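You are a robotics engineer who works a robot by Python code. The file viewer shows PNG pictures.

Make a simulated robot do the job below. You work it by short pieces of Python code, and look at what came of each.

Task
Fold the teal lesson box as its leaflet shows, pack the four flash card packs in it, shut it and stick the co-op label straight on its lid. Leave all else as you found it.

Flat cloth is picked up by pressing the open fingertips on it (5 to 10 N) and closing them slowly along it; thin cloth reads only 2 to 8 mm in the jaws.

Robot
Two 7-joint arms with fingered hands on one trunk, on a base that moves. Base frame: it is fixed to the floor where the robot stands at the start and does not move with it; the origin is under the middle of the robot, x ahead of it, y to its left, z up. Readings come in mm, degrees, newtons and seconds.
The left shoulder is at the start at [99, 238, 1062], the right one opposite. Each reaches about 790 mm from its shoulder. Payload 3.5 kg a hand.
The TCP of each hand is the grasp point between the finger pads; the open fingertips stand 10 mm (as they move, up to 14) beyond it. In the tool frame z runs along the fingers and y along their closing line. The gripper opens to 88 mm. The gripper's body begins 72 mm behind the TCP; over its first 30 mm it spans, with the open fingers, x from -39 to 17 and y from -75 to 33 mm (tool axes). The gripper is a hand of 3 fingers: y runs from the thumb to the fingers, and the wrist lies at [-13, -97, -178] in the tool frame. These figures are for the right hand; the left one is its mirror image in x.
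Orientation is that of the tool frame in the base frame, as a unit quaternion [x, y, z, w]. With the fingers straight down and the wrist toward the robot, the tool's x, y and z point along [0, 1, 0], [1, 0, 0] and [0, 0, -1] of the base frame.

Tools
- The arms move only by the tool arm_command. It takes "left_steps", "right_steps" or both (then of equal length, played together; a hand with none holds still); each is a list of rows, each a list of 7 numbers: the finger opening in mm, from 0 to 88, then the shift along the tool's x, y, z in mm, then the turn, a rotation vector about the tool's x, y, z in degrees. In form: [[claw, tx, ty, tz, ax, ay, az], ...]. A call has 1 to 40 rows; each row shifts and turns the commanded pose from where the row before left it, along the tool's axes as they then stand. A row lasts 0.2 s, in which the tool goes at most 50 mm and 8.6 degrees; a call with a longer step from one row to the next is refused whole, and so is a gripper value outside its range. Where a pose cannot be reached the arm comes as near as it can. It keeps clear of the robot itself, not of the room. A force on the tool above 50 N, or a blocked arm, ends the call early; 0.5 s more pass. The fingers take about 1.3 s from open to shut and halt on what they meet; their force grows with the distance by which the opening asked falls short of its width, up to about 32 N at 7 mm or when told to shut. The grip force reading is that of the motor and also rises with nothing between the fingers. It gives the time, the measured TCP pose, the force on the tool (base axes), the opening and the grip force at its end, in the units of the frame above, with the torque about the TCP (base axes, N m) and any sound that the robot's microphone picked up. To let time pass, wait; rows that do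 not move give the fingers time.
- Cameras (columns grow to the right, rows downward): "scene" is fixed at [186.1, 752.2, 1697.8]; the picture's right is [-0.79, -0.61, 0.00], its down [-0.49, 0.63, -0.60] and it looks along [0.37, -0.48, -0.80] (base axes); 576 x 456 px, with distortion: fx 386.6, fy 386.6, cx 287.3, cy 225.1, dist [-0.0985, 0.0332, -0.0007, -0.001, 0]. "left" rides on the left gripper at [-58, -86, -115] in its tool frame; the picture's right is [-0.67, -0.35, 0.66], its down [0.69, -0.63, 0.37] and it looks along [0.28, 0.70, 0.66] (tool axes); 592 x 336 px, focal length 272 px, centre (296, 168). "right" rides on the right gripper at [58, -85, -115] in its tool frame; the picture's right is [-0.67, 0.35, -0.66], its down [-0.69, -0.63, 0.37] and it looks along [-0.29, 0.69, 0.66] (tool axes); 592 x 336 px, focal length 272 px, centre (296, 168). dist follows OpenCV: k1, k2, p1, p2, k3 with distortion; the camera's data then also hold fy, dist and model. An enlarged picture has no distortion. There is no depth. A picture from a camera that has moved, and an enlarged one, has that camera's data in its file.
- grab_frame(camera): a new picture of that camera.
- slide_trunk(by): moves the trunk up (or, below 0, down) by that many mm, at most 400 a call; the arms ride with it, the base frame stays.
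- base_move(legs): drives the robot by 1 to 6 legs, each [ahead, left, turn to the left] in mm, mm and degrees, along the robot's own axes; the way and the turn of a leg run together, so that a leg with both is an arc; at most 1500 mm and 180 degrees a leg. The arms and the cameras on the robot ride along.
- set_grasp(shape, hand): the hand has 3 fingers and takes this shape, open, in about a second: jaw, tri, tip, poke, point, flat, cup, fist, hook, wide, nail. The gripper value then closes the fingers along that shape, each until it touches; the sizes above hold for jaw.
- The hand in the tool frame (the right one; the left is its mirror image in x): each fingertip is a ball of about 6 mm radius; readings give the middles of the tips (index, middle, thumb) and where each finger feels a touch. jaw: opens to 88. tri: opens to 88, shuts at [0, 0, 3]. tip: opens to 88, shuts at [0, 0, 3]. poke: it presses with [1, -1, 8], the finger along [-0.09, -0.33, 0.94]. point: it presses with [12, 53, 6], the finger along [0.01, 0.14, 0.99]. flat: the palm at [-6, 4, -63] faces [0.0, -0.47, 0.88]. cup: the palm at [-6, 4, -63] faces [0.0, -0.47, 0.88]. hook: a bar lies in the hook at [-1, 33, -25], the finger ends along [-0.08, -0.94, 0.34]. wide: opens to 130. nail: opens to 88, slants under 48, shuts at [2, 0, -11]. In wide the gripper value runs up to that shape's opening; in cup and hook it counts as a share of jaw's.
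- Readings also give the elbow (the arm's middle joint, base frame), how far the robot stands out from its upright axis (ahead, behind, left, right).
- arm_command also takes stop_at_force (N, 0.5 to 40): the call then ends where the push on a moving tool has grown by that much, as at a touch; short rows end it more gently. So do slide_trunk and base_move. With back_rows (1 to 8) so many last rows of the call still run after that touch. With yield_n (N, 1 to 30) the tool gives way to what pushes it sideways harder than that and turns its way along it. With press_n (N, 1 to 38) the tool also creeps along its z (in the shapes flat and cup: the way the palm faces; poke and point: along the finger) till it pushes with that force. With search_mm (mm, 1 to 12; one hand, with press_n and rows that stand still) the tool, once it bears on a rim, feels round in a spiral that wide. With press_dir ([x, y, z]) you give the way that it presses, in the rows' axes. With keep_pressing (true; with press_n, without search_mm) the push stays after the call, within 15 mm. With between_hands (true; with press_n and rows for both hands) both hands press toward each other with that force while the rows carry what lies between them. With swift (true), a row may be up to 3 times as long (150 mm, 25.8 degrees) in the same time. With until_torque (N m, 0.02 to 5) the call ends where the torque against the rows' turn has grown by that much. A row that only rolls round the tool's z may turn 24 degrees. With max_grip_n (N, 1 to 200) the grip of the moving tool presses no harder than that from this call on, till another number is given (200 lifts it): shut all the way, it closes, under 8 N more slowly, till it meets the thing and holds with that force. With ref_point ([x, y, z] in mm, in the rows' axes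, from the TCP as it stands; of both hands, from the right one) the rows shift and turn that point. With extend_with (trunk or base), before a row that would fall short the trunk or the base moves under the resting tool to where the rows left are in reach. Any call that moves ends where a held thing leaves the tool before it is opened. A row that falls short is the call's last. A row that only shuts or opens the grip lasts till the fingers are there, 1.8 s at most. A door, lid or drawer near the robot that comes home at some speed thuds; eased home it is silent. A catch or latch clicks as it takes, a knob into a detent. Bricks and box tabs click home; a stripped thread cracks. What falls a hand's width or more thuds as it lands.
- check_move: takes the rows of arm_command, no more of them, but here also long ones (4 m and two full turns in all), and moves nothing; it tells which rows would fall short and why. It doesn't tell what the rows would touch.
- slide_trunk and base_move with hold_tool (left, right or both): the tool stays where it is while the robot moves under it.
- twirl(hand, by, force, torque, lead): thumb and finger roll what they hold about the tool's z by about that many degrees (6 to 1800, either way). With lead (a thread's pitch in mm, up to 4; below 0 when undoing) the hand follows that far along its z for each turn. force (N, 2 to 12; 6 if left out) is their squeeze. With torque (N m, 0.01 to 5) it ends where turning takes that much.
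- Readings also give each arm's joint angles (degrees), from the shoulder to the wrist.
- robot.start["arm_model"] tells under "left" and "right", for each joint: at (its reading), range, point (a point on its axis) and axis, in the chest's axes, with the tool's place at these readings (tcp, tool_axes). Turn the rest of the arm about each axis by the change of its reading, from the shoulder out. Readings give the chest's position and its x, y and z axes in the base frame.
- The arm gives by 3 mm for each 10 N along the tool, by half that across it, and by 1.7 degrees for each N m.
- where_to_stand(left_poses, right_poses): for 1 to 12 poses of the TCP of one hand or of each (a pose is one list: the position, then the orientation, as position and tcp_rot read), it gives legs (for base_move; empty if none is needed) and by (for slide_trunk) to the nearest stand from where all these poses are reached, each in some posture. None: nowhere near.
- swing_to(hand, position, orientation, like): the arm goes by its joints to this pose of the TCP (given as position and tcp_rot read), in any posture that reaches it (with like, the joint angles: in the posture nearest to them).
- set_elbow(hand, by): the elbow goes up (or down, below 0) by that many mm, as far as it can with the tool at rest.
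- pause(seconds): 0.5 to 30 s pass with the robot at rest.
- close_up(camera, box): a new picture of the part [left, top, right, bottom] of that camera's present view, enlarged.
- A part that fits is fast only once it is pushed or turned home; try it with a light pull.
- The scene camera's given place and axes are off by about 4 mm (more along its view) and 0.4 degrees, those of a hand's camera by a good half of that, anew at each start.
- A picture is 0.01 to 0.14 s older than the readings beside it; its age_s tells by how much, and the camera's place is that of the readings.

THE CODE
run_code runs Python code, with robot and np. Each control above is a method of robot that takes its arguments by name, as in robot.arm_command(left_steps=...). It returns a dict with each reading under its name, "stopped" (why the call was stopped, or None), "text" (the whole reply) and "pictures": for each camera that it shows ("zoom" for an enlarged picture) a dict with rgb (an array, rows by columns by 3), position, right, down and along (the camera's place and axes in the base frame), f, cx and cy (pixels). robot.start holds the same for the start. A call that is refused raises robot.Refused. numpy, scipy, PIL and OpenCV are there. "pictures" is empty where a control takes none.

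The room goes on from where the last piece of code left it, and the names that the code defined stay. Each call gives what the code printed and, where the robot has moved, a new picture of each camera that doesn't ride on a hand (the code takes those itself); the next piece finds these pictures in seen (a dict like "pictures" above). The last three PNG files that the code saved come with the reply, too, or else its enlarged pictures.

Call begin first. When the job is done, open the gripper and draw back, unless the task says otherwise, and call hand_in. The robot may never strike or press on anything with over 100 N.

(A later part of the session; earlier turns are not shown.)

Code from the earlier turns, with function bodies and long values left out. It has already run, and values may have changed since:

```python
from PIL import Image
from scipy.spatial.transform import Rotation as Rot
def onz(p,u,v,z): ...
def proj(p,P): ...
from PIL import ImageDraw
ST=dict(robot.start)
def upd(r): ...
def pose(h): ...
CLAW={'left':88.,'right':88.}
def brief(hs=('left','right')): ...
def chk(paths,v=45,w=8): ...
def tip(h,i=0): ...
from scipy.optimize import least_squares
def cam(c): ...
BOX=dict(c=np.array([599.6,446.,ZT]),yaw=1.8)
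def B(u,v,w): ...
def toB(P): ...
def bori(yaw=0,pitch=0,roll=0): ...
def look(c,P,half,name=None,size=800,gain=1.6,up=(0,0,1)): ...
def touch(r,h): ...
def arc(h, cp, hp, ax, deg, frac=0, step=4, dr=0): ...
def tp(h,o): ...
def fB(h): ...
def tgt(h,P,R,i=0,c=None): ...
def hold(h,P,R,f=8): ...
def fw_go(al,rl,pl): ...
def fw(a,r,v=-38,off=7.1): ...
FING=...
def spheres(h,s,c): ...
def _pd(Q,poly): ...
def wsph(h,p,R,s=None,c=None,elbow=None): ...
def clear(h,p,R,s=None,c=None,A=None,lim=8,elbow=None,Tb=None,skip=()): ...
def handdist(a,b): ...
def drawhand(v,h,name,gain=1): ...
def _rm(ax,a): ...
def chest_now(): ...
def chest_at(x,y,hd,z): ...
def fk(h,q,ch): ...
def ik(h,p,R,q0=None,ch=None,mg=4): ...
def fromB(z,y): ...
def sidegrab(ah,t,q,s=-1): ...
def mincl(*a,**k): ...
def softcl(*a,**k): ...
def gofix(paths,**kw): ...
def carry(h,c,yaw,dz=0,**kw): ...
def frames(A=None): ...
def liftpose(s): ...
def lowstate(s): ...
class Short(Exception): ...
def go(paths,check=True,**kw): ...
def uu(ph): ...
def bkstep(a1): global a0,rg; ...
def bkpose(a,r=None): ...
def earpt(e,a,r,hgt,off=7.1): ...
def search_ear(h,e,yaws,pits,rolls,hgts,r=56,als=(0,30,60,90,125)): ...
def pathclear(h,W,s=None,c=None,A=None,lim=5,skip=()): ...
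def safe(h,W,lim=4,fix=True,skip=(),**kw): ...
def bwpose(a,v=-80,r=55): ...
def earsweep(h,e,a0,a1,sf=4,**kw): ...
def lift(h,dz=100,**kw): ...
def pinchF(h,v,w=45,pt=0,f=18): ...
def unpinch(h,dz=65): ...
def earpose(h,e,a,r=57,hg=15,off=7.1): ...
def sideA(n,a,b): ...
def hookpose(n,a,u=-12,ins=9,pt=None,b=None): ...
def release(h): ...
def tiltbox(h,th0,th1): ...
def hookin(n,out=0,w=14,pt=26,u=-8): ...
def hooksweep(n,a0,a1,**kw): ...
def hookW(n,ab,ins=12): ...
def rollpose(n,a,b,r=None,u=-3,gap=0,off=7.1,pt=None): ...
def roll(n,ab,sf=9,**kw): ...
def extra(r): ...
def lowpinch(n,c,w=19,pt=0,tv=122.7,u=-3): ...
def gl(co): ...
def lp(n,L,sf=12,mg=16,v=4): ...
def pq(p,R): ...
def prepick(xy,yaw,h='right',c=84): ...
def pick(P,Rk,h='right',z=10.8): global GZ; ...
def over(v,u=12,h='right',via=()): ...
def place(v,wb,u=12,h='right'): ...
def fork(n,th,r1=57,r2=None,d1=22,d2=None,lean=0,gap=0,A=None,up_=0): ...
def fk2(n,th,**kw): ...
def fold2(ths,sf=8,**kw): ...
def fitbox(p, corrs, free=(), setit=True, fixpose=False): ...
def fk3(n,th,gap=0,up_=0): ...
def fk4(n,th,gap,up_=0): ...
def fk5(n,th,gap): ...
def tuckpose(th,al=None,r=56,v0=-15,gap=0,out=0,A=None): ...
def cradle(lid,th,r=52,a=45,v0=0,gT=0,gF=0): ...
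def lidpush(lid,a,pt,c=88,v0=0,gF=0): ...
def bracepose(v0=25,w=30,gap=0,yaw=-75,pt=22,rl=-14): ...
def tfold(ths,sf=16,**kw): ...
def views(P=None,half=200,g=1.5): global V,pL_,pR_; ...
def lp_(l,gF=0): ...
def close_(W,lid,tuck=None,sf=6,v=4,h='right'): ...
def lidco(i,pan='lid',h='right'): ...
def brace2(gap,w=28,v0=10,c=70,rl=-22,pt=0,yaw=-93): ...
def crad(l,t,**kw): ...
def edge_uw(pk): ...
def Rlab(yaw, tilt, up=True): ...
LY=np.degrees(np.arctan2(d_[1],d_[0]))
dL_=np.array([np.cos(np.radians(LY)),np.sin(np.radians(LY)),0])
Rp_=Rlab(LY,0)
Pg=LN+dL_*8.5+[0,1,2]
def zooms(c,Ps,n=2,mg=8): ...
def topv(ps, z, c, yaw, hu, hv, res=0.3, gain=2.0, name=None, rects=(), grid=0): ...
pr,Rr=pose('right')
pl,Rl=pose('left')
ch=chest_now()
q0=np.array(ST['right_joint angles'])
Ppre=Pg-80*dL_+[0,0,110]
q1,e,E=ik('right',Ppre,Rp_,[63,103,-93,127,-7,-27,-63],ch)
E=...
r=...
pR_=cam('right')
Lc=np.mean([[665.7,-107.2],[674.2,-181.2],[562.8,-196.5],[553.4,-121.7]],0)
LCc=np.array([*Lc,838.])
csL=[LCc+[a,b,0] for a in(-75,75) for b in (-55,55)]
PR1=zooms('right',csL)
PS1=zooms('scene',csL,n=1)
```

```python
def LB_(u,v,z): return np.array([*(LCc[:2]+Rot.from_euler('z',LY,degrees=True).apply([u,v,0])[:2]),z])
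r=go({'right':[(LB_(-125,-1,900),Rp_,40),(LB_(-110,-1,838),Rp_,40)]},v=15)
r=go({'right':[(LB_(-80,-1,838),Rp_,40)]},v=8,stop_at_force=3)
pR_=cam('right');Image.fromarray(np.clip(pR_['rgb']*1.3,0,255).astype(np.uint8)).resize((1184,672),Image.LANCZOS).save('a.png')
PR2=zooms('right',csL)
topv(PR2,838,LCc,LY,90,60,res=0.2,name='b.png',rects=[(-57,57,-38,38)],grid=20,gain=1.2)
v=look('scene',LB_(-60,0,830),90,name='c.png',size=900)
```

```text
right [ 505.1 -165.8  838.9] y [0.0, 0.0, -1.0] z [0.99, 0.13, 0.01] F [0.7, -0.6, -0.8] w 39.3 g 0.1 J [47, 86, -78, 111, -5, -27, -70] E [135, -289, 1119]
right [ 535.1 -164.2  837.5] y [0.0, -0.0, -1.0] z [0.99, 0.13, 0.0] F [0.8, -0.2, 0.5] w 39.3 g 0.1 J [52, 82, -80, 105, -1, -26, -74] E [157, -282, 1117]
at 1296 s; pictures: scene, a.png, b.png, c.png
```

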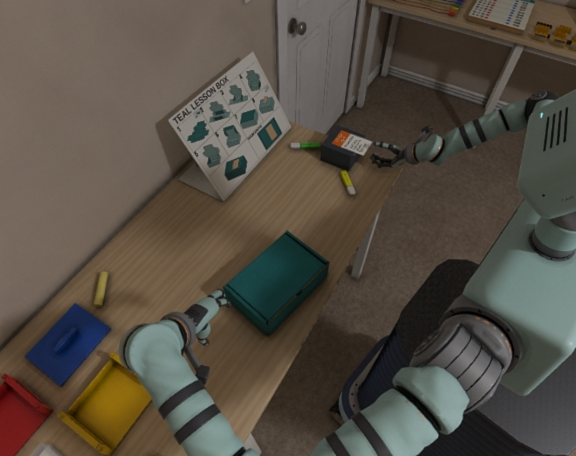

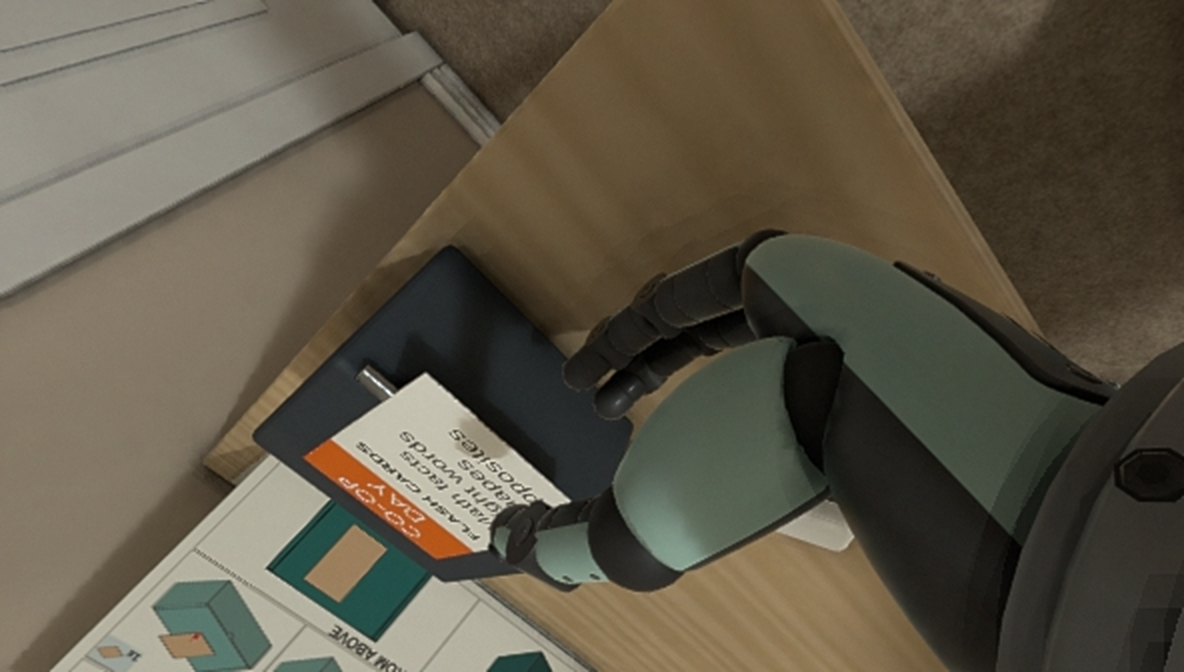

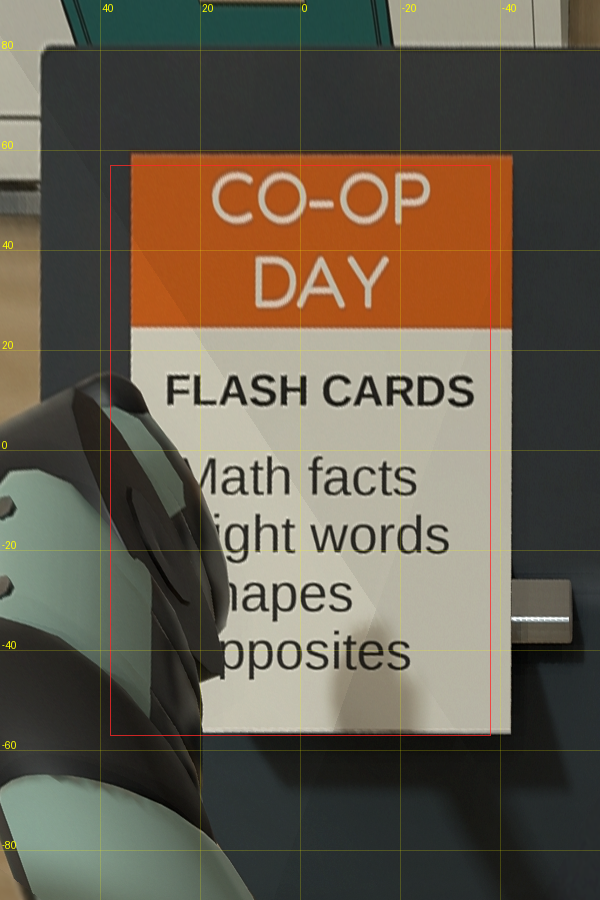

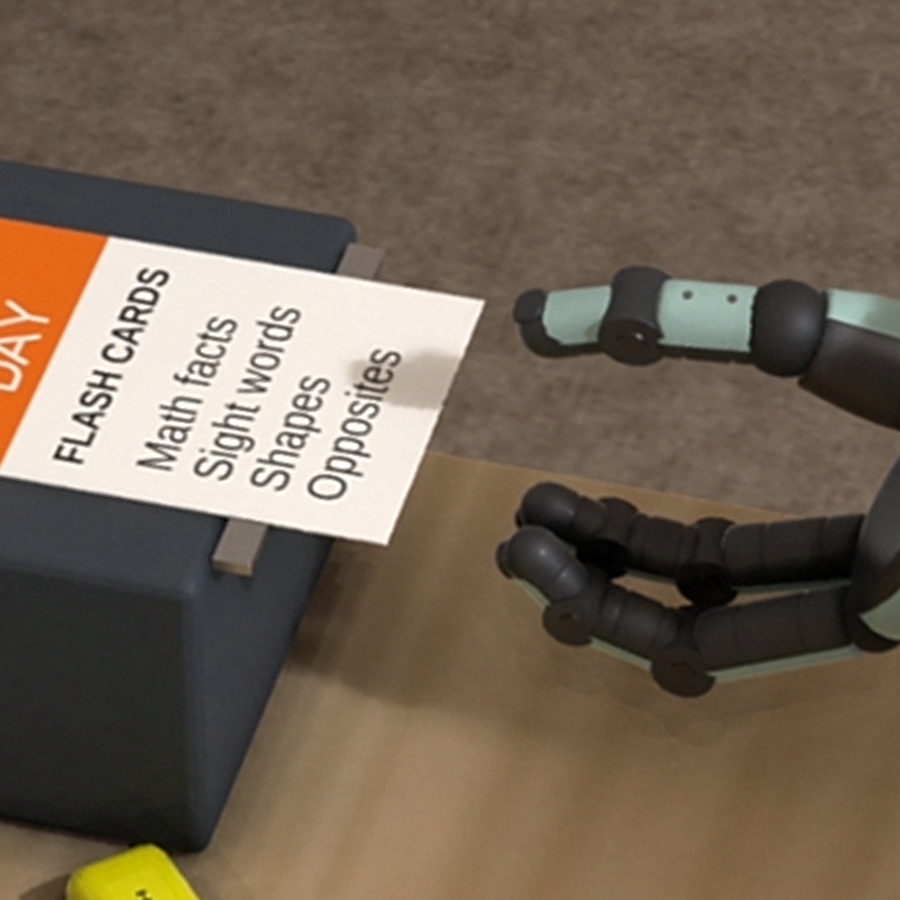

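```python
def marktips(p,h,name,gain=1.6,sc=1):
    im=Image.fromarray(np.clip(np.asarray(p['rgb'])*gain,0,255).astype(np.uint8));d=ImageDraw.Draw(im)
    for i in range(3):
        W=tip(h,i);uv=proj(p,W)[0];D=(W-np.array(p['position']))@np.array(p['along']);rr=6*p['f']/D
        d.ellipse([uv[0]-rr,uv[1]-rr,uv[0]+rr,uv[1]+rr],outline=(255,0,0))
    im.save(name)
vr=look('right',pose('right')[0],55,size=900,gain=1.0);marktips(vr,'right','a.png',2.2)
marktips(v,'right','b.png',1.0)
```

```text
at 1296 s; pictures: a.png, b.png
```

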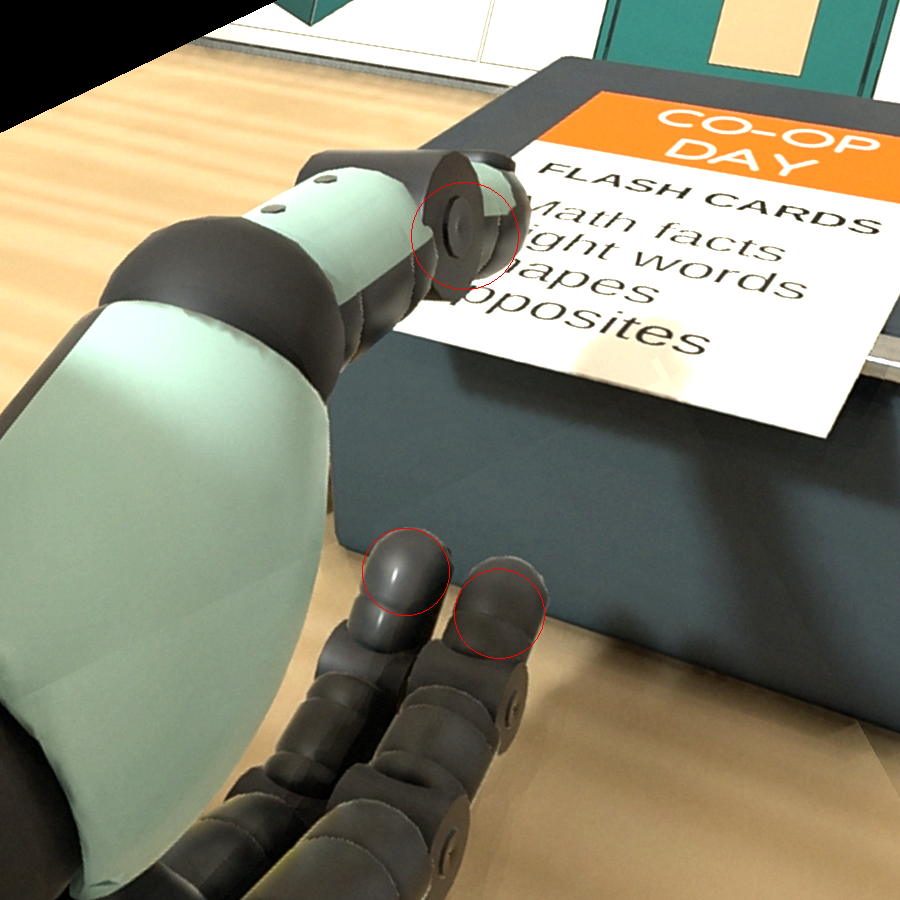

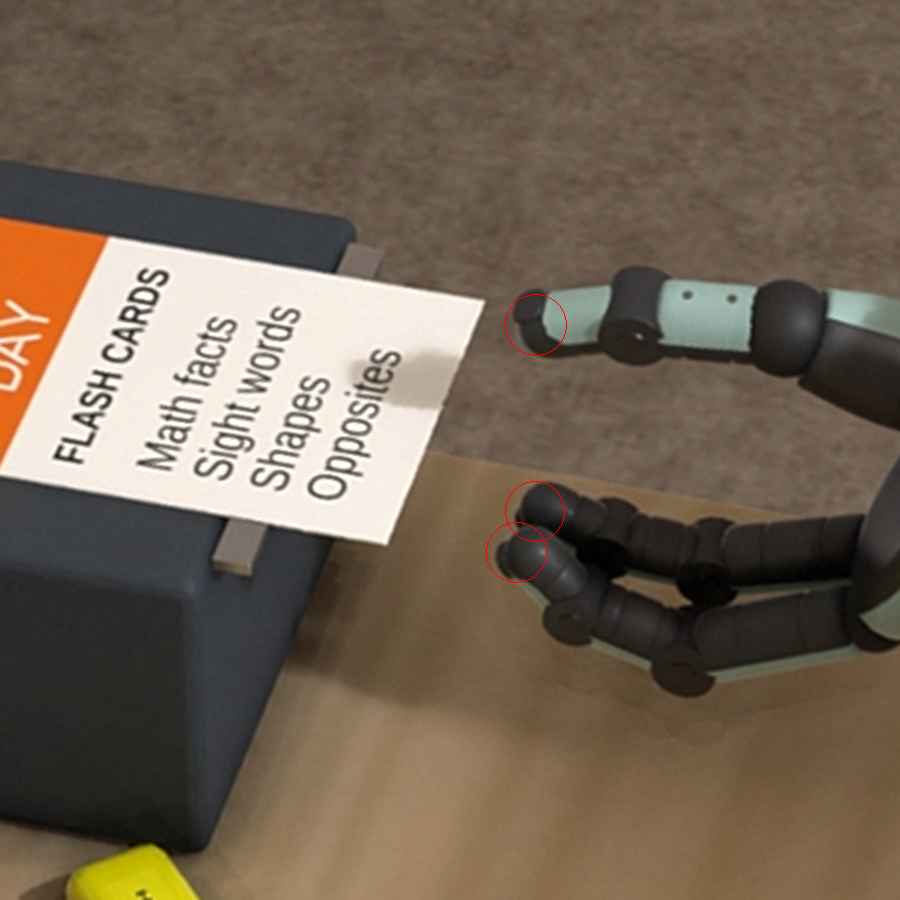

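```python
r=go({'right':[(LB_(-47.5,-3,838.7),Rp_,24)]},v=4,stop_at_force=2.5)
v=look('scene',LB_(-45,0,830),70,size=900);marktips(v,'right','a.png',1.0)
vr=look('right',pose('right')[0],55,size=900,gain=1.0);marktips(vr,'right','b.png',1.8)
print(Rot.from_euler('z',-LY,degrees=True).apply(pose('right')[0]-LCc))
```

```text
right [ 568.4 -159.7  839. ] y [-0.0, -0.0, -1.0] z [0.99, 0.14, -0.0] F [-0.5, 0.8, 0.1] w 24.5 g 0.0 J [59, 78, -85, 99, 5, -24, -78] E [185, -272, 1112]
[-46.3  -2.    1. ]
at 1298 s; pictures: scene, a.png, b.png
```

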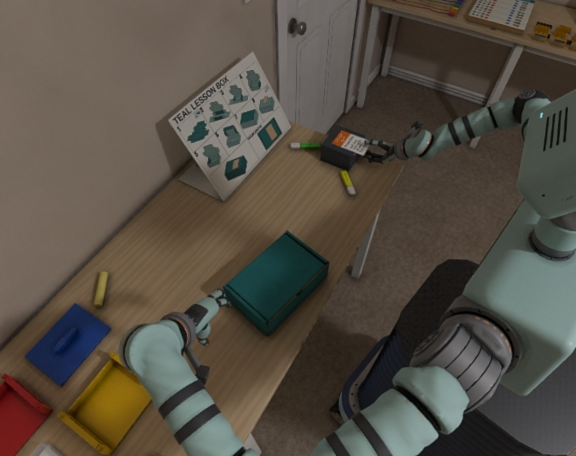

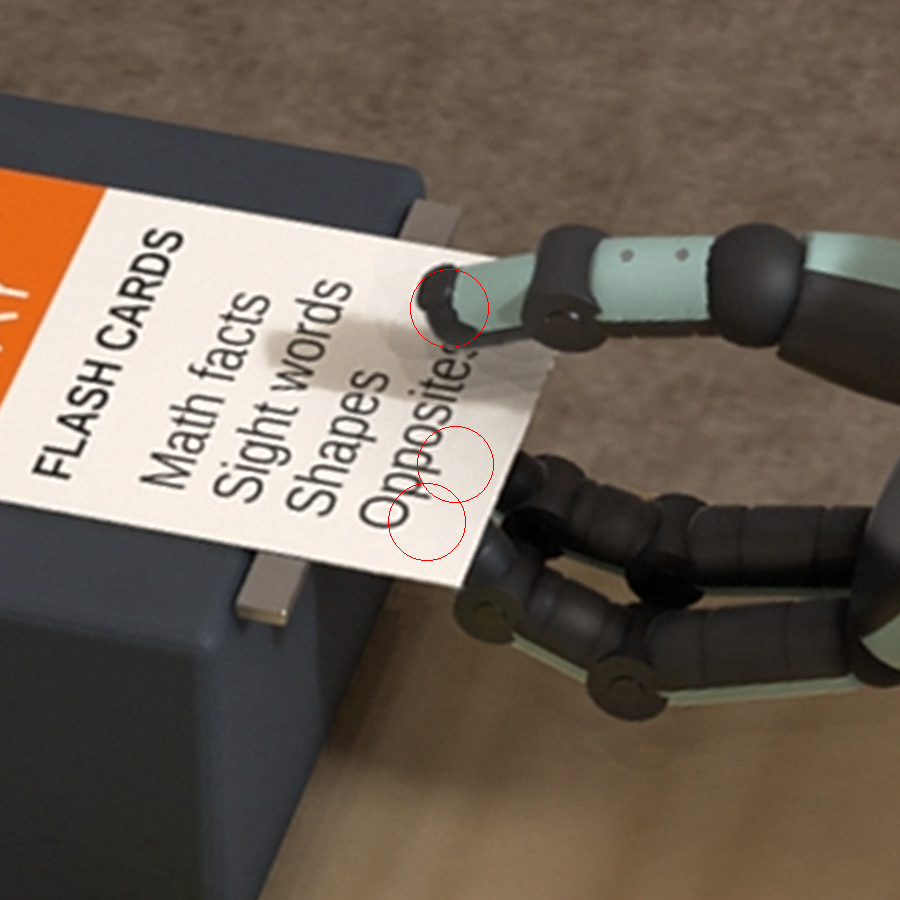

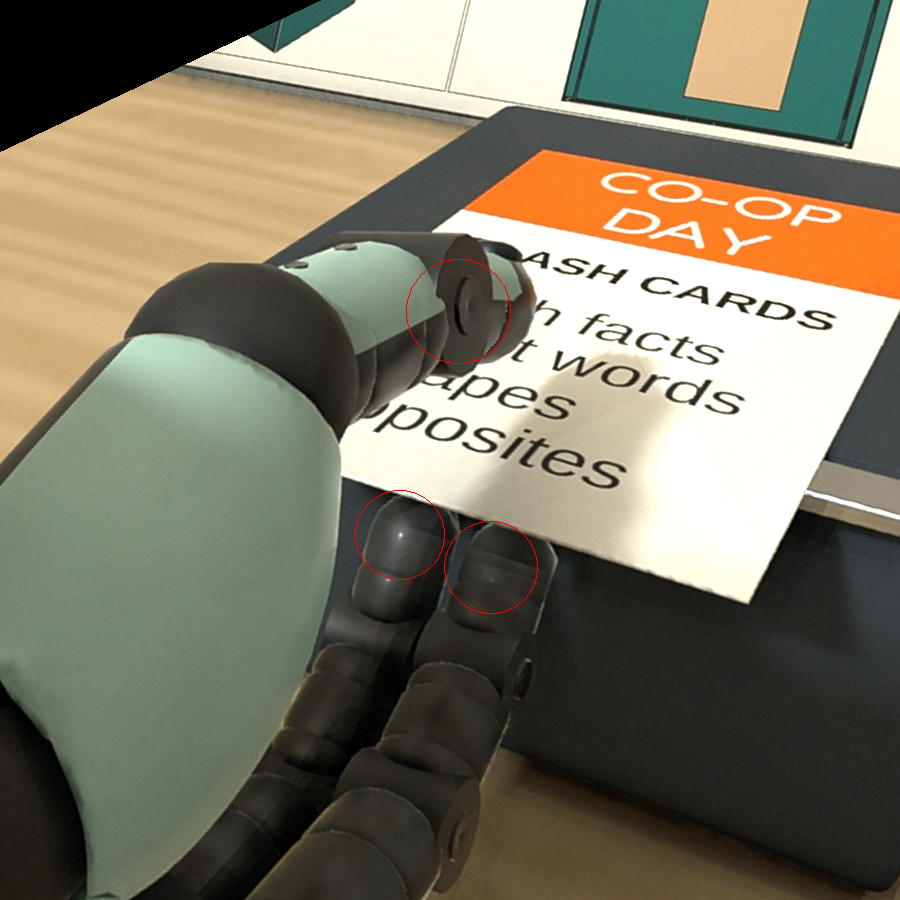

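```python
r=upd(robot.arm_command(right_steps=[[c,0,0,0,0,0,0] for c in (18,13,9,5,0,0,0,0)],max_grip_n=14));CLAW['right']=0;extra(r);brief(('right',));print(r['text'][-700:])
v=look('scene',LB_(-35,0,830),80,size=900);marktips(v,'right','a.png',1.0)
vr=look('right',pose('right')[0],55,size=900,gain=1.0);marktips(vr,'right','b.png',1.8)
```

```text
right [ 568.1 -159.7  839. ] y [-0.01, -0.01, -1.0] z [0.99, 0.13, -0.01] F [-0.8, 1.0, -0.7] w 0.0 g 13.7 J [59, 78, -85, 99, 5, -24, -78] E [185, -272, 1112]

right_mean force: [-0.09, 0.0, 0.06]
right_moment: [0.0, 0.03, 0.0]
right_gripper_width: 0.0
right_grasp_force: 13.7
right_shape: jaw
right_fingertips: [[4.8, 4.7, 2.9], [-7.1, 4.6, 3.0], [-0.3, -3.3, 1.4]]
right_touch: [[5.0, 1.1, 2.9], [-7.7, 0.5, 3.0], [-0.3, 1.1, 2.1]]
right_joint angles: [58.8, 78.0, -84.8, 99.3, 5.2, -23.8, -78.1]
right_elbow: [184.6, -271.9, 1111.9]
right joints allow a turn about the tool's z of: [320.0, -230.0]
trunk travel left (down, up): [-219.0, 235.0]
robot x, y, heading: [7.4, 244.3, -4.9]
stands out: [605.0, 250.0, 599.0, 572.0]
chest position: [25.9, 244.4, 1143.2]
chest axes: [[0.9852, -0.0842, -0.149], [0.0851, 0.9964, -0.0003], [0.1485, -0.0124, 0.9888]]
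at 1302 s; pictures: scene, a.png, b.png
```

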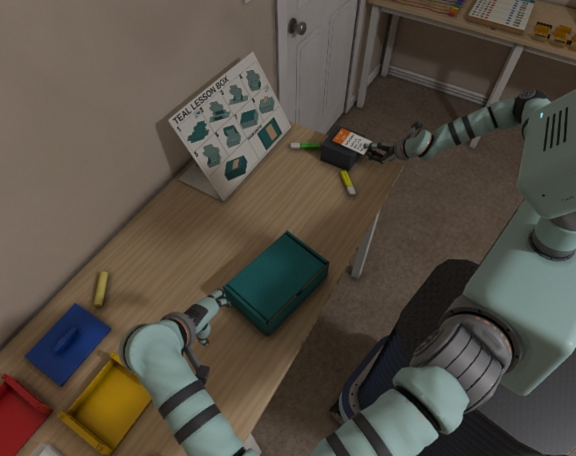

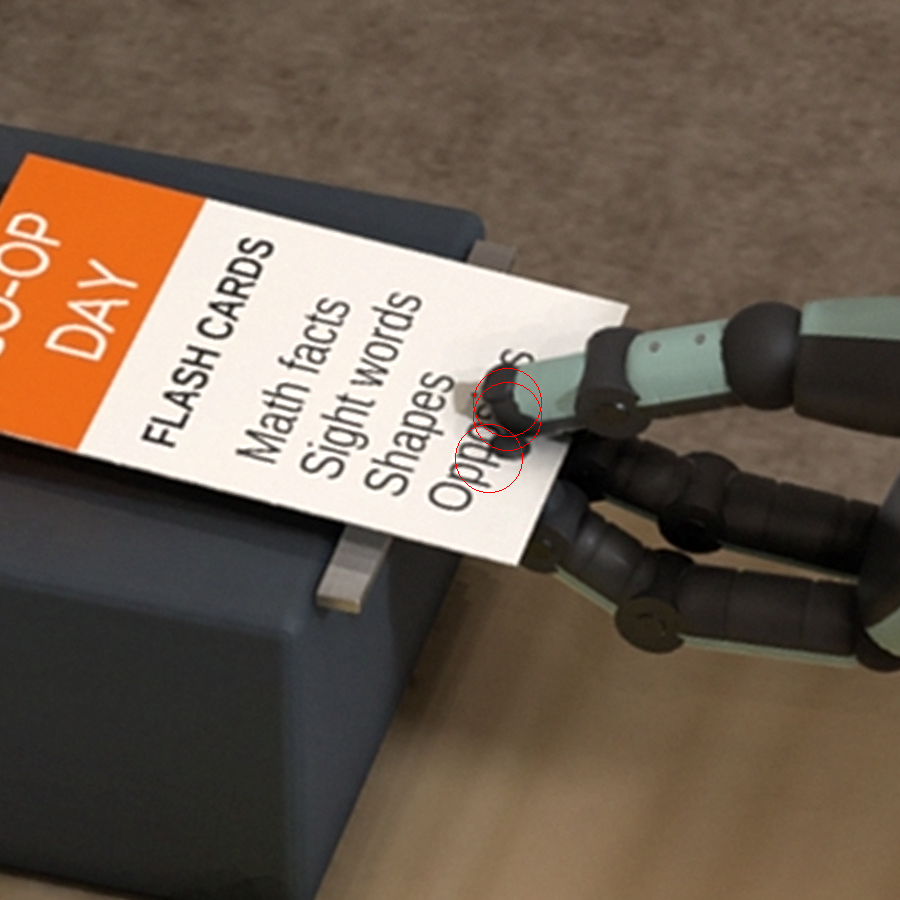

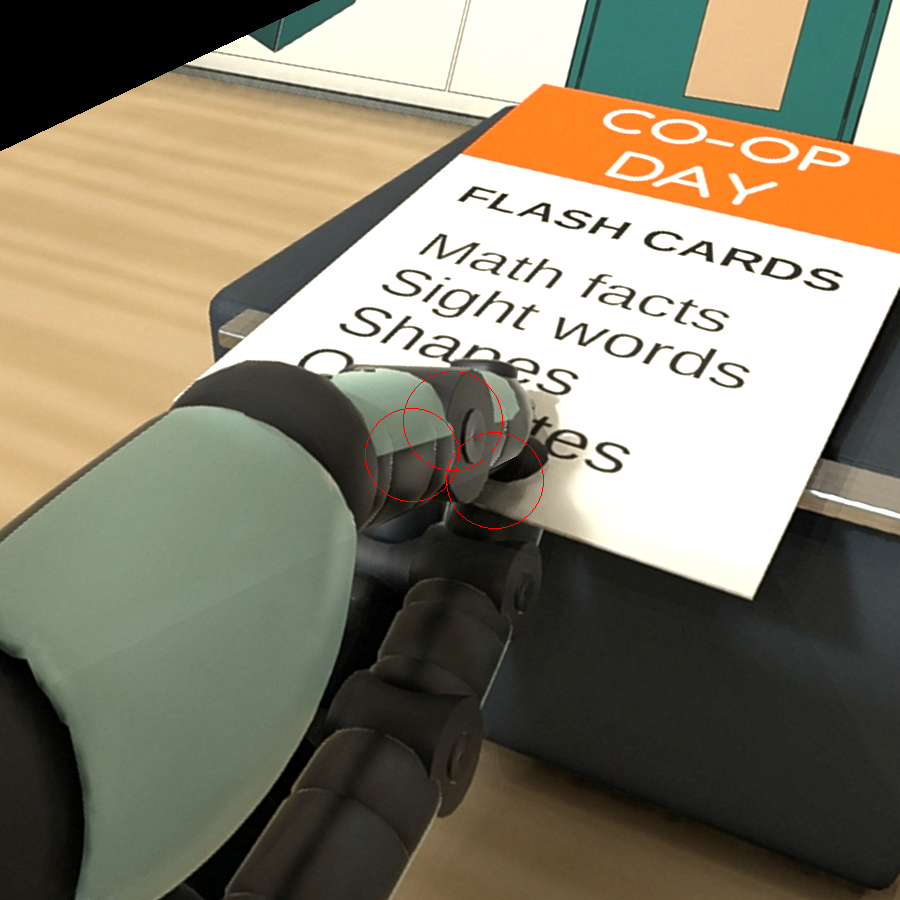

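```python
p,R=pose('right')
r=go({'right':[(p+[0,0,12]-3*dL_,R,0)]},v=2,stop_at_force=3)
r=go({'right':[(p+[0,0,45]-15*dL_,R,0)]},v=4,stop_at_force=3);print(touch(r,'right'))
v=look('scene',pose('right')[0]+30*dL_+[0,0,-20],110,size=900);marktips(v,'right','a.png',1.0)
vr=look('right',pose('right')[0]+30*dL_,80,size=900,gain=1.0);marktips(vr,'right','b.png',1.6)
```

```text
right [ 563.9 -160.8  850.8] y [-0.01, -0.0, -1.0] z [0.99, 0.13, -0.01] F [-0.6, 0.1, 0.9] w 0.0 g 13.8 J [60, 80, -86, 102, 8, -25, -78] E [180, -276, 1125]
right [ 552.9 -162.6  883.6] y [-0.01, -0.01, -1.0] z [0.99, 0.13, -0.01] F [-0.6, -0.1, 0.8] w 0.0 g 14.2 J [65, 85, -89, 108, 13, -25, -82] E [167, -282, 1152]
right_touch: [[4.5, 1.2, 2.9], [-9.3, -0.2, 2.1], [0.3, -0.1, 2.6]]
at 1306 s; pictures: scene, a.png, b.png
```

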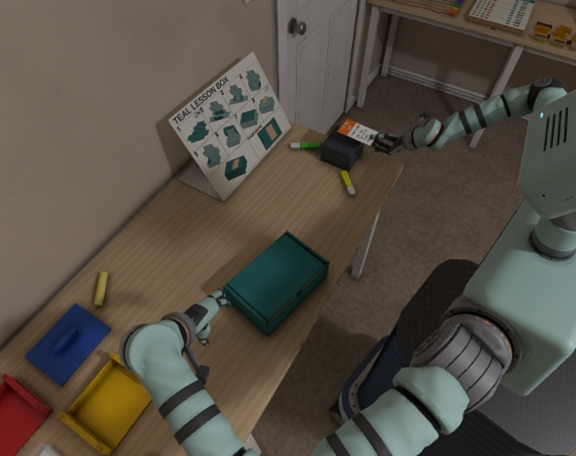

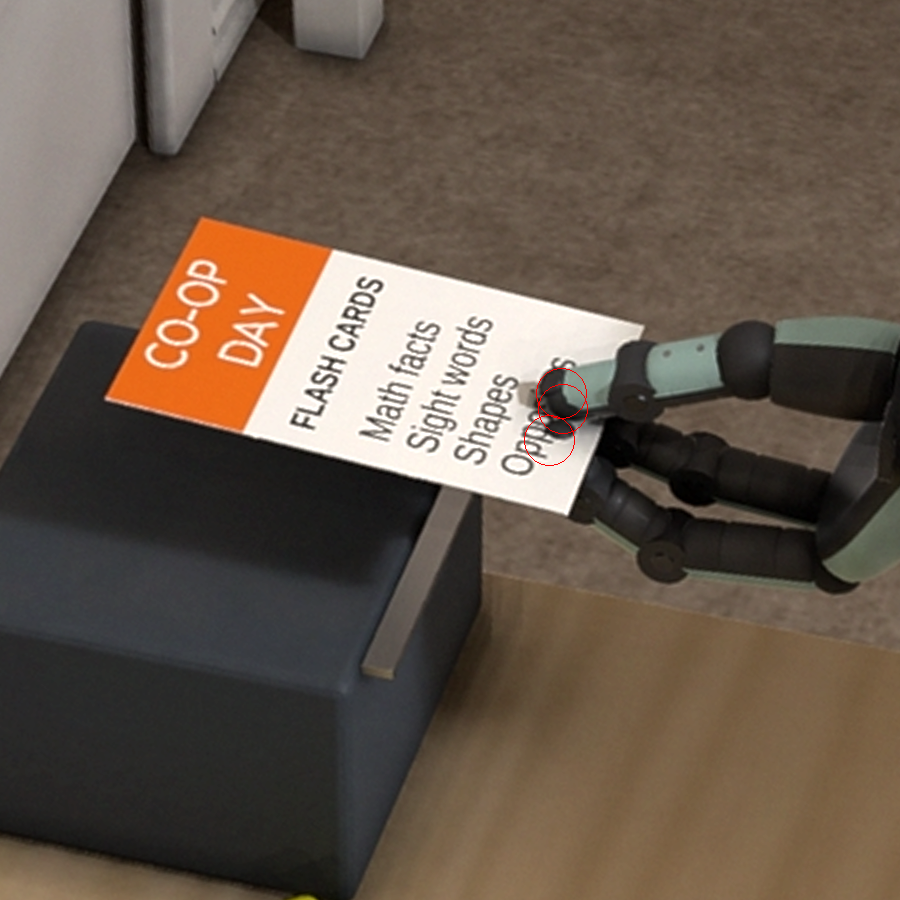

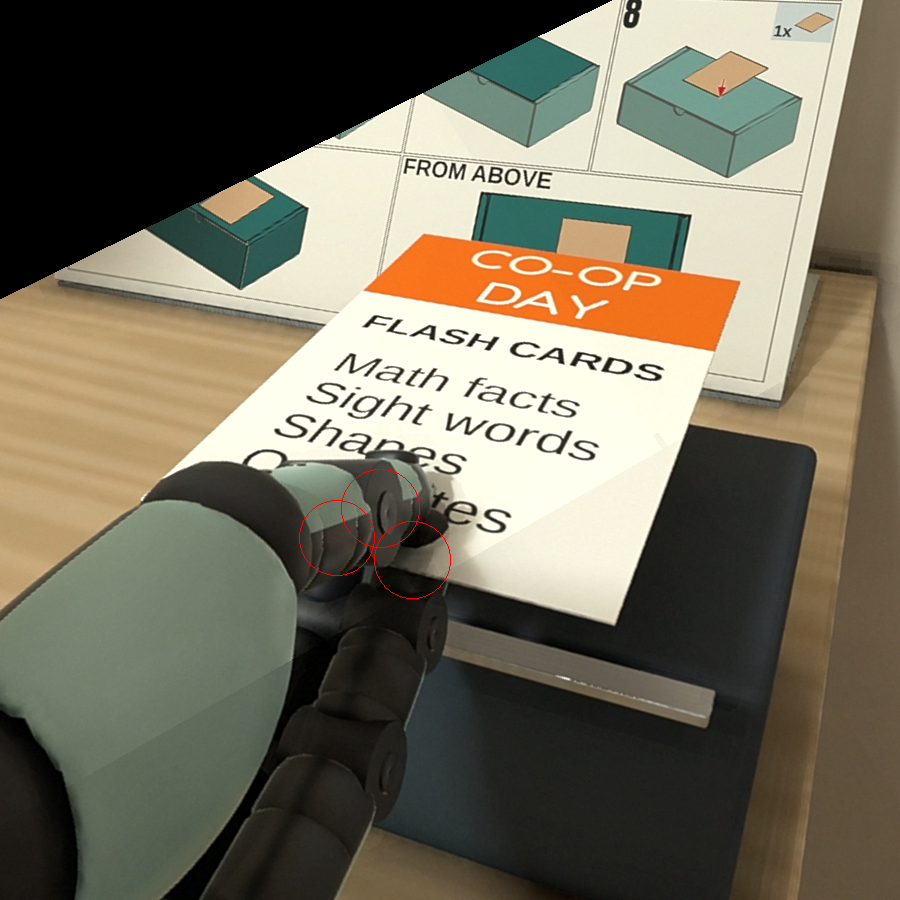

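```python
LP={'FL':(57,38),'FR':(57,-38),'NR':(-57,-38),'NL':(-57,38),'OL':(22.7,38),'OR':(22.7,-38)}
def fitlab(obs_,x0=None,tool=True,prior=None):
    p,R=pose('right')
    def W(x,k): return x[:3]+Rot.from_euler('ZYX',x[3:6],degrees=True).apply([*LP[k],0])
    def res(x):
        e=[]
        for pic,k,a,b in obs_:
            w=W(x,k);D=np.linalg.norm(w-np.array(pic['position']));e.append((proj(pic,w)[0]-[a,b])*D/pic['f'])
        if prior: e.append(np.array(prior(x)))
        return np.concatenate(e)
    if x0 is None: x0=np.array([*(p+R.apply([0,0,46])),0,0,0.])
    s=least_squares(res,x0);x=s.x;RL=Rot.from_euler('ZYX',x[3:6],degrees=True)
    print('centre',x[:3].round(1),'box',toB(x[:3]).round(1),'yaw,pitch,roll',x[3:].round(2),'rms',np.sqrt(np.mean(s.fun**2)).round(2))
    pt=R.inv().apply(x[:3]-p);Rt=R.inv()*RL
    if tool: print('  in tool',pt.round(1),(Rlab(0,0)*Rt).as_euler('ZYX',degrees=True).round(2))
    return x,pt,Rt
oR=[(vr,'FL',422,234),(vr,'FR',740,281),(vr,'NR',614,625),(vr,'NL',141,498),(vr,'OL',364,290),(vr,'OR',714,351)]
oS=[(v,'FR',202,217),(v,'FL',106,399),(v,'NL',569,515),(v,'NR',644,325),(v,'OR',331,250),(v,'OL',244,430)]
fitlab(oR);fitlab(oS);x_,LT_p,LT_R=fitlab(oR+oS)
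print({k:FING[k] for k in FING if k[0]=='jaw'}); print([k for k in FING])
```

```text
centre [ 601.4 -156.8  891. ] box [ 146.4 -534.2  130.7] yaw,pitch,roll [ 8.2 -5.3  1.7] rms 0.2
  in tool [ 0.8 -7.9 48.8] [ 0.4 -5.8  2. ]
centre [ 599.  -153.4  890.2] box [ 143.7 -531.1  129.9] yaw,pitch,roll [ 8.3 -5.4  1.7] rms 0.27
  in tool [-2.9 -7.1 46.8] [ 0.5 -5.9  1.9]
centre [ 600.8 -156.   889.7] box [ 145.8 -533.5  129.4] yaw,pitch,roll [ 8.1 -5.5  1.6] rms 1.21
  in tool [-0.1 -6.5 48.3] [ 0.3 -6.   1.8]
{('jaw', 88): [(6, 42, -28), (5, 48, -10), (5, 49.3, 2), (-11, 53, -33), (-10, 54, -9), (-9.5, 50, 3), (2, -38, -44), (0, -48, -14), (0, -50, 1.5)], ('jaw', 0): [(6, 19, -27), (5, 10, -8), (5, 6, 3), (-11, 30, -26), (-10, 17, -6), (-9, 6, 3), (2, -28, -40), (0, -17, -12), (0, -7, 2)]}
[('nail', 45), ('nail', 0), ('poke', 0), ('point', 0), ('jaw', 88), ('jaw', 0), ('tip', 88), ('tip', 0)]
at 1306 s; pictures: none, as the robot has not moved
```

```python
def labpose(uf,vf,wf,slope,dyaw=0):
    # TCP pose so that label's far-edge midpoint is at box (uf,vf,wf)
    RL=Rot.from_euler('ZYX',[BOX['yaw']+dyaw,slope,0],degrees=True);c=B(uf,vf,wf)-RL.apply([57,0,0]);R=RL*LT_R.inv()
    return c-R.apply(LT_p),R
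ch=chest_now()
for sl in (15,17,19,22):
    p,R=labpose(56,-20.2,78,sl);q,e,E=ik('right',p,R,[94,-4,-89,84,79,-110,-32],ch)
    print(sl,toB(p).round(1),q.round(),round(e,1),E.round(),clear('right',p,R,'jaw',0,lim=15)[:4],clear('right',p,R,'jaw',8,lim=15)[:2])
print(FING['tip',88],FING['tip',0])
for hd in (-90,-75,-60):
    Rl_=bori(hd,0);pl_=B(46,-20,85);q,e,E=ik('left',pl_,Rl_,None,ch);print(hd,q.round(),round(e,1),E.round(),handdist(('left',pl_,Rl_,'tip',44),('right',p,R,'jaw',0)))
ph,Rh=labpose(56,-20.2,105,19)
p0,R0_=pose('right')
Wc=[(p0+[-25,20,40],R0_,0),(np.array([490,100,935.]),Rlab(0,12),0),(ph+[0,-60,25],Rh,0),(ph,Rh,0)]
print(chk({'right':Wc})[:500])
```

```text
15 [-46.5 -20.1 104. ] [  92.   -5.  -87.   78.   82. -106.  -40.] 0.0 [ 335.  122. 1083.] [(1.2, 'midM', 'F'), (1.2, 'midP', 'F'), (4.0, 'midM', 'lid'), (4.0, 'midM', 'tuck')] [(-0.3, 'midM', 'F'), (0.7, 'midP', 'F')]
17 [-45.5 -20.1 107.5] [  92.   -5.  -85.   77.   84. -106.  -42.] 0.0 [ 336.  120. 1085.] [(5.4, 'midM', 'F'), (5.4, 'midP', 'F'), (8.4, 'midM', 'lid'), (8.4, 'midM', 'tuck')] [(4.2, 'midM', 'F'), (4.4, 'midP', 'F')]
19 [-44.4 -20.1 111. ] [  92.   -4.  -84.   77.   86. -106.  -44.] 0.0 [ 337.  118. 1087.] [(9.8, 'midM', 'F'), (9.8, 'midP', 'F'), (12.8, 'midM', 'lid'), (12.8, 'midM', 'tuck')] [(8.6, 'midM', 'F'), (8.6, 'midP', 'F')]
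22 [-42.6 -20.1 116.3] [  92.   -4.  -81.   76.   89. -107.  -46.] 0.0 [ 338.  116. 1089.] [] []
[(5, 42, -28), (2, 47, -9), (0, 48, 3), (-10, 28, -25), (-8, 2, -26), (-8, -3, -40), (2, -38, -44), (0, -48, -14), (0, -50, 1.5)] [(5, 19, -27), (2, 10, -8), (0, 6, 3), (-10, 28, -25), (-8, 2, -26), (-8, -3, -40), (2, -28, -40), (0, -17, -12), (0, -7, 2)]
-90 [ 51.  41. -31.  80. 115. -97. -30.] 0.0 [325. 607. 990.] (68.1, 'thbC', 'thbT')
-75 [ 47.  42. -29.  88. 105. -88. -16.] 0.0 [309. 621. 980.] (56.6, 'cam', 'flange')
-60 [ 42.  42. -26.  95.  92. -84.   0.] 0.0 [293. 626. 965.] (29.9, 'cam', 'flange')
every row is in reach
right fingertips at the last pose, as now bent (base frame): [[460.0, 368.0, 895.0], [461.0, 382.0, 895.0], [463.0, 373.0, 903.0]]
at 1306 s; pictures: scene
```

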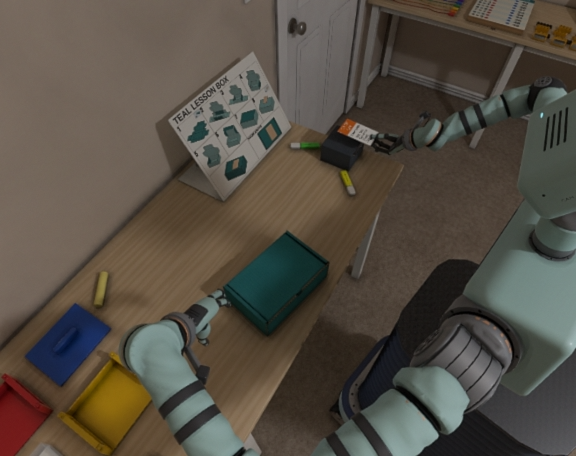

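```python
r=go({'right':Wc},v=16,w=3);print(touch(r,'right'))
def labcorn():
    p,R=pose('right');return {k:p+R.apply(LT_p+LT_R.apply([*LP[k],0])) for k in LP}
def marklab(pic,name,gain=1.0):
    im=Image.fromarray(np.clip(np.asarray(pic['rgb'])*gain,0,255).astype(np.uint8));d=ImageDraw.Draw(im);C=labcorn()
    uv=[tuple(proj(pic,C[k])[0]) for k in('FL','FR','NR','NL','FL')];d.line(uv,fill=(255,0,0))
    uv=[tuple(proj(pic,B(u,v_,77.5))[0]) for u,v_ in((57,17.8),(57,-58.2),(-57,-58.2),(-57,17.8),(57,17.8))];d.line(uv,fill=(255,255,0))
    uv=[tuple(proj(pic,B(u,v_,79.2))[0]) for u,v_ in((75.3,117),(75.3,-117),(-75.3,-117),(-75.3,117),(75.3,117))];d.line(uv,fill=(0,255,255))
    im.save(name)
v=look('scene',B(0,0,85),150,size=1000);marklab(v,'a.png')
vr=look('right',B(20,-20,90),130,size=1000,gain=1.0);marklab(vr,'b.png',1.5)
vl=look('left',B(0,-10,90),120,size=1000,gain=1.0);marklab(vl,'c.png',1.5)
print({k:toB(w).round(1) for k,w in labcorn().items()})
```

```text
right [459.7 372.9 901.8] y [-0.42, 0.01, -0.91] z [0.9, -0.08, -0.42] F [0.1, -0.5, 0.5] w 0.0 g 13.7 J [101, -2, -87, 81, 93, -102, -42] E [346, 116, 1137]
right_touch: [[4.4, 0.9, 2.8], [-8.8, 0.1, 1.1], [-0.2, 0.1, 3.3]]
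{'FL': array([ 57.6,  19.1, 109. ]), 'FR': array([ 58.1, -56.9, 108.7]), 'NR': array([-49.8, -57.8, 145.4]), 'NL': array([-50.3,  18.2, 145.7]), 'OL': array([ 25.2,  18.8, 120.1]), 'OR': array([ 25.7, -57.2, 119.8])}
at 1315 s; pictures: scene, a.png, b.png, c.png
```

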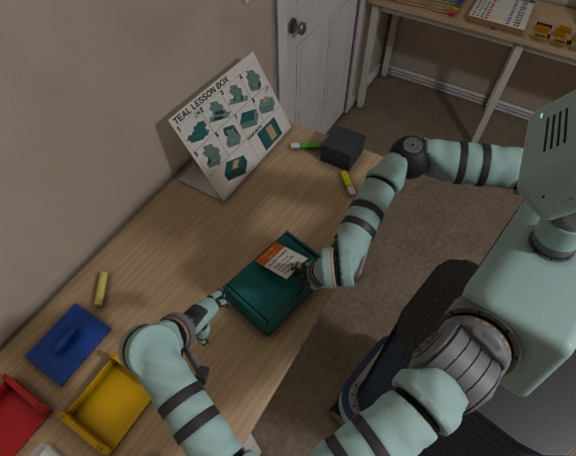

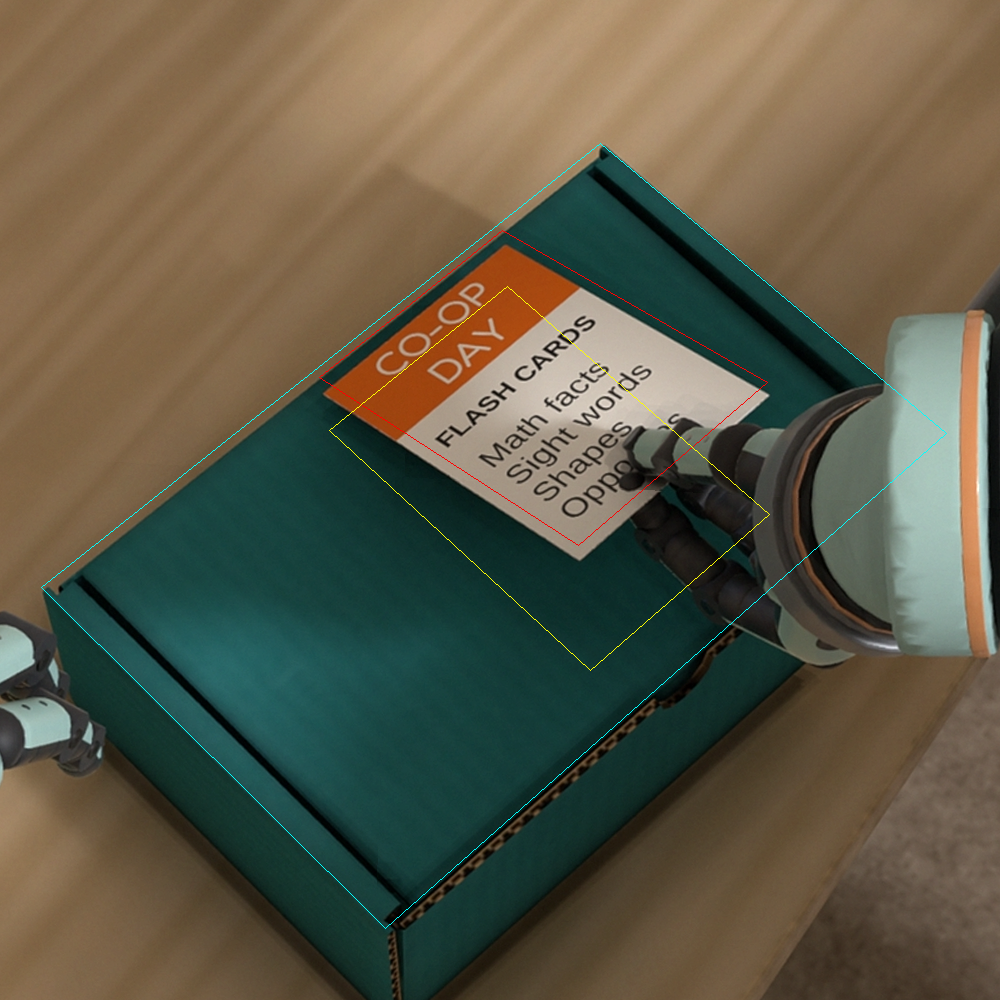

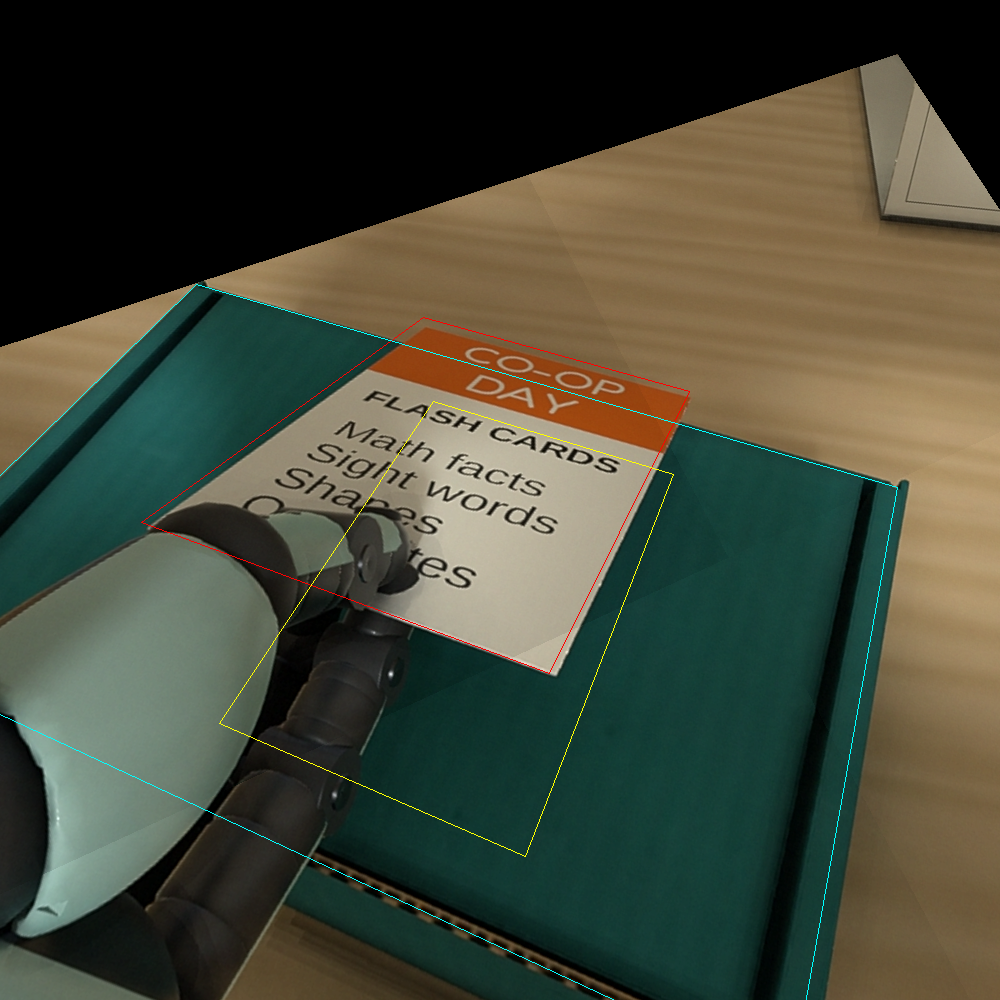

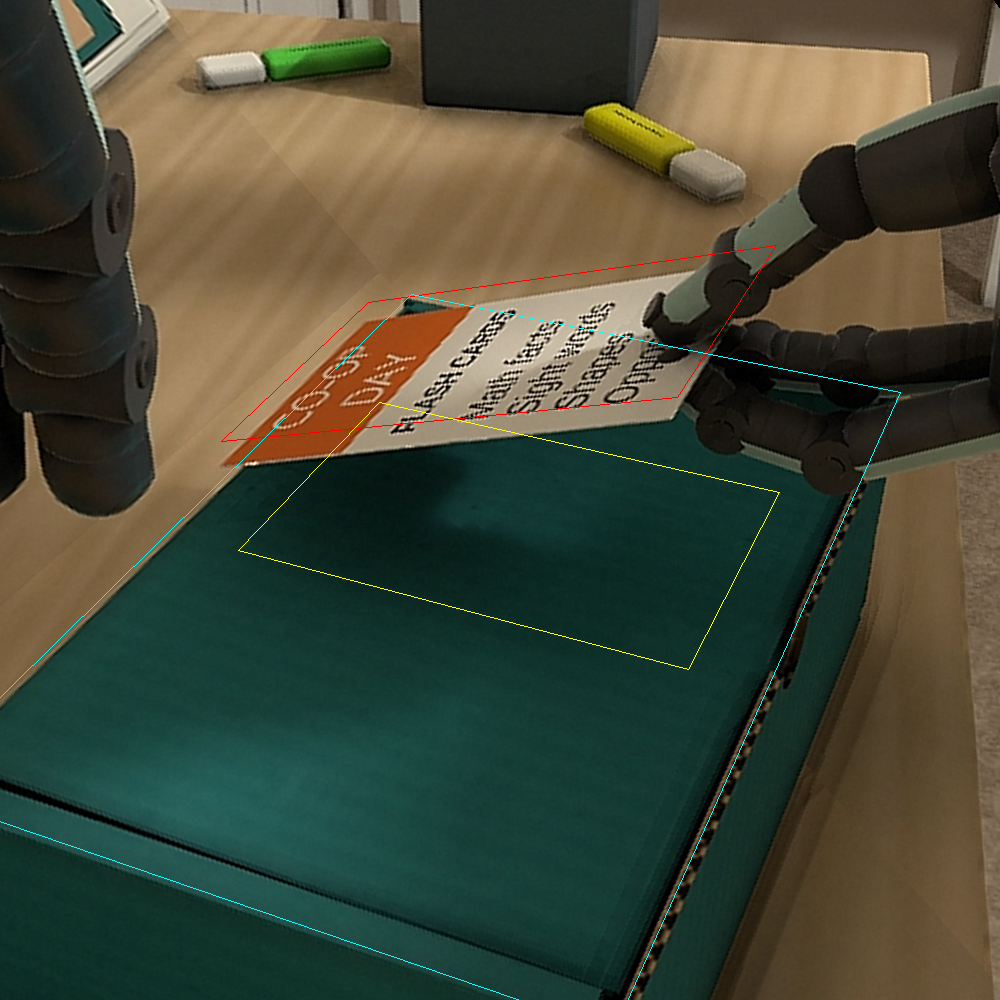

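```python
oS=[(v,'FR',504,244),(v,'FL',322,394),(v,'NL',580,560),(v,'NR',769,395),(v,'OL',398,440),(v,'OR',580,289)]
oL=[(vl,'FL',221,465),(vl,'NL',675,419),(vl,'OL',325,457),(vl,'OR',474,308)]
oR=[(vr,'FL',424,328),(vr,'FR',691,398),(vr,'NR',557,676),(vr,'NL',148,527),(vr,'OL',367,367),(vr,'OR',663,453)]
x0=np.array([*B(4,-20,125),-5,19,0])
for o in (oS,oL,oR,oS+oL,oS+oL+oR): 
    x_,a_,b_=fitlab(o,x0)
    RL=Rot.from_euler('ZYX',x_[3:],degrees=True);print('   far edge',toB(x_[:3]+RL.apply([57,38,0])),toB(x_[:3]+RL.apply([57,-38,0])))
print('box by right cam',toB(onz(vr,907,480,839.5)),toB(onz(vr,203,281,839.5)))
print('box by left cam',toB(onz(vl,405,298,839.5)))
marktips(vl,'right','a.png',1.5)
```

```text
centre [504.1 370.3 883.5] box [  1.7 -18.1 123.2] yaw,pitch,roll [-4.7 19.2 -0.2] rms 0.23
  in tool [-1.4 -2.  48. ] [ 0.4 -5.5  1.4]
   far edge [ 55.2  20.4 104.3] [ 56.  -55.6 104.6]
centre [505.2 376.4 886. ] box [  2.3 -11.9 125.7] yaw,pitch,roll [-4.8 19.6  0.5] rms 1.16
  in tool [-7.6 -4.7 47.5] [ 0.3 -5.2  2.1]
   far edge [ 55.8  26.4 106.9] [ 56.1 -49.6 106.3]
centre [505.9 368.  886.4] box [  3.7 -20.3 126.1] yaw,pitch,roll [-4.5 19.6 -0.2] rms 0.24
  in tool [ 0.8 -5.4 48.6] [ 0.6 -5.1  1.3]
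   far edge [ 56.9  18.4 106.8] [ 57.9 -57.6 107. ]
centre [506.1 369.5 881.3] box [  3.8 -18.8 121. ] yaw,pitch,roll [-4.6 19.   0.5] rms 1.31
  in tool [-0.8 -0.9 50.8] [ 0.4 -5.7  2. ]
   far edge [ 57.4  19.8 102.7] [ 58.  -56.2 102.1]
centre [506.7 369.5 882.6] box [  4.4 -18.7 122.3] yaw,pitch,roll [-4.7 19.1 -0.2] rms 1.51
  in tool [-0.8 -2.3 50.8] [ 0.3 -5.7  1.4]
   far edge [ 57.9  19.7 103.6] [ 58.6 -56.3 103.8]
box by right cam [  79.1 -119.2   79.2] [ 77.7 115.8  79.2]
box by left cam [  76.2 -114.4   79.2]
at 1315 s; pictures: a.png
```

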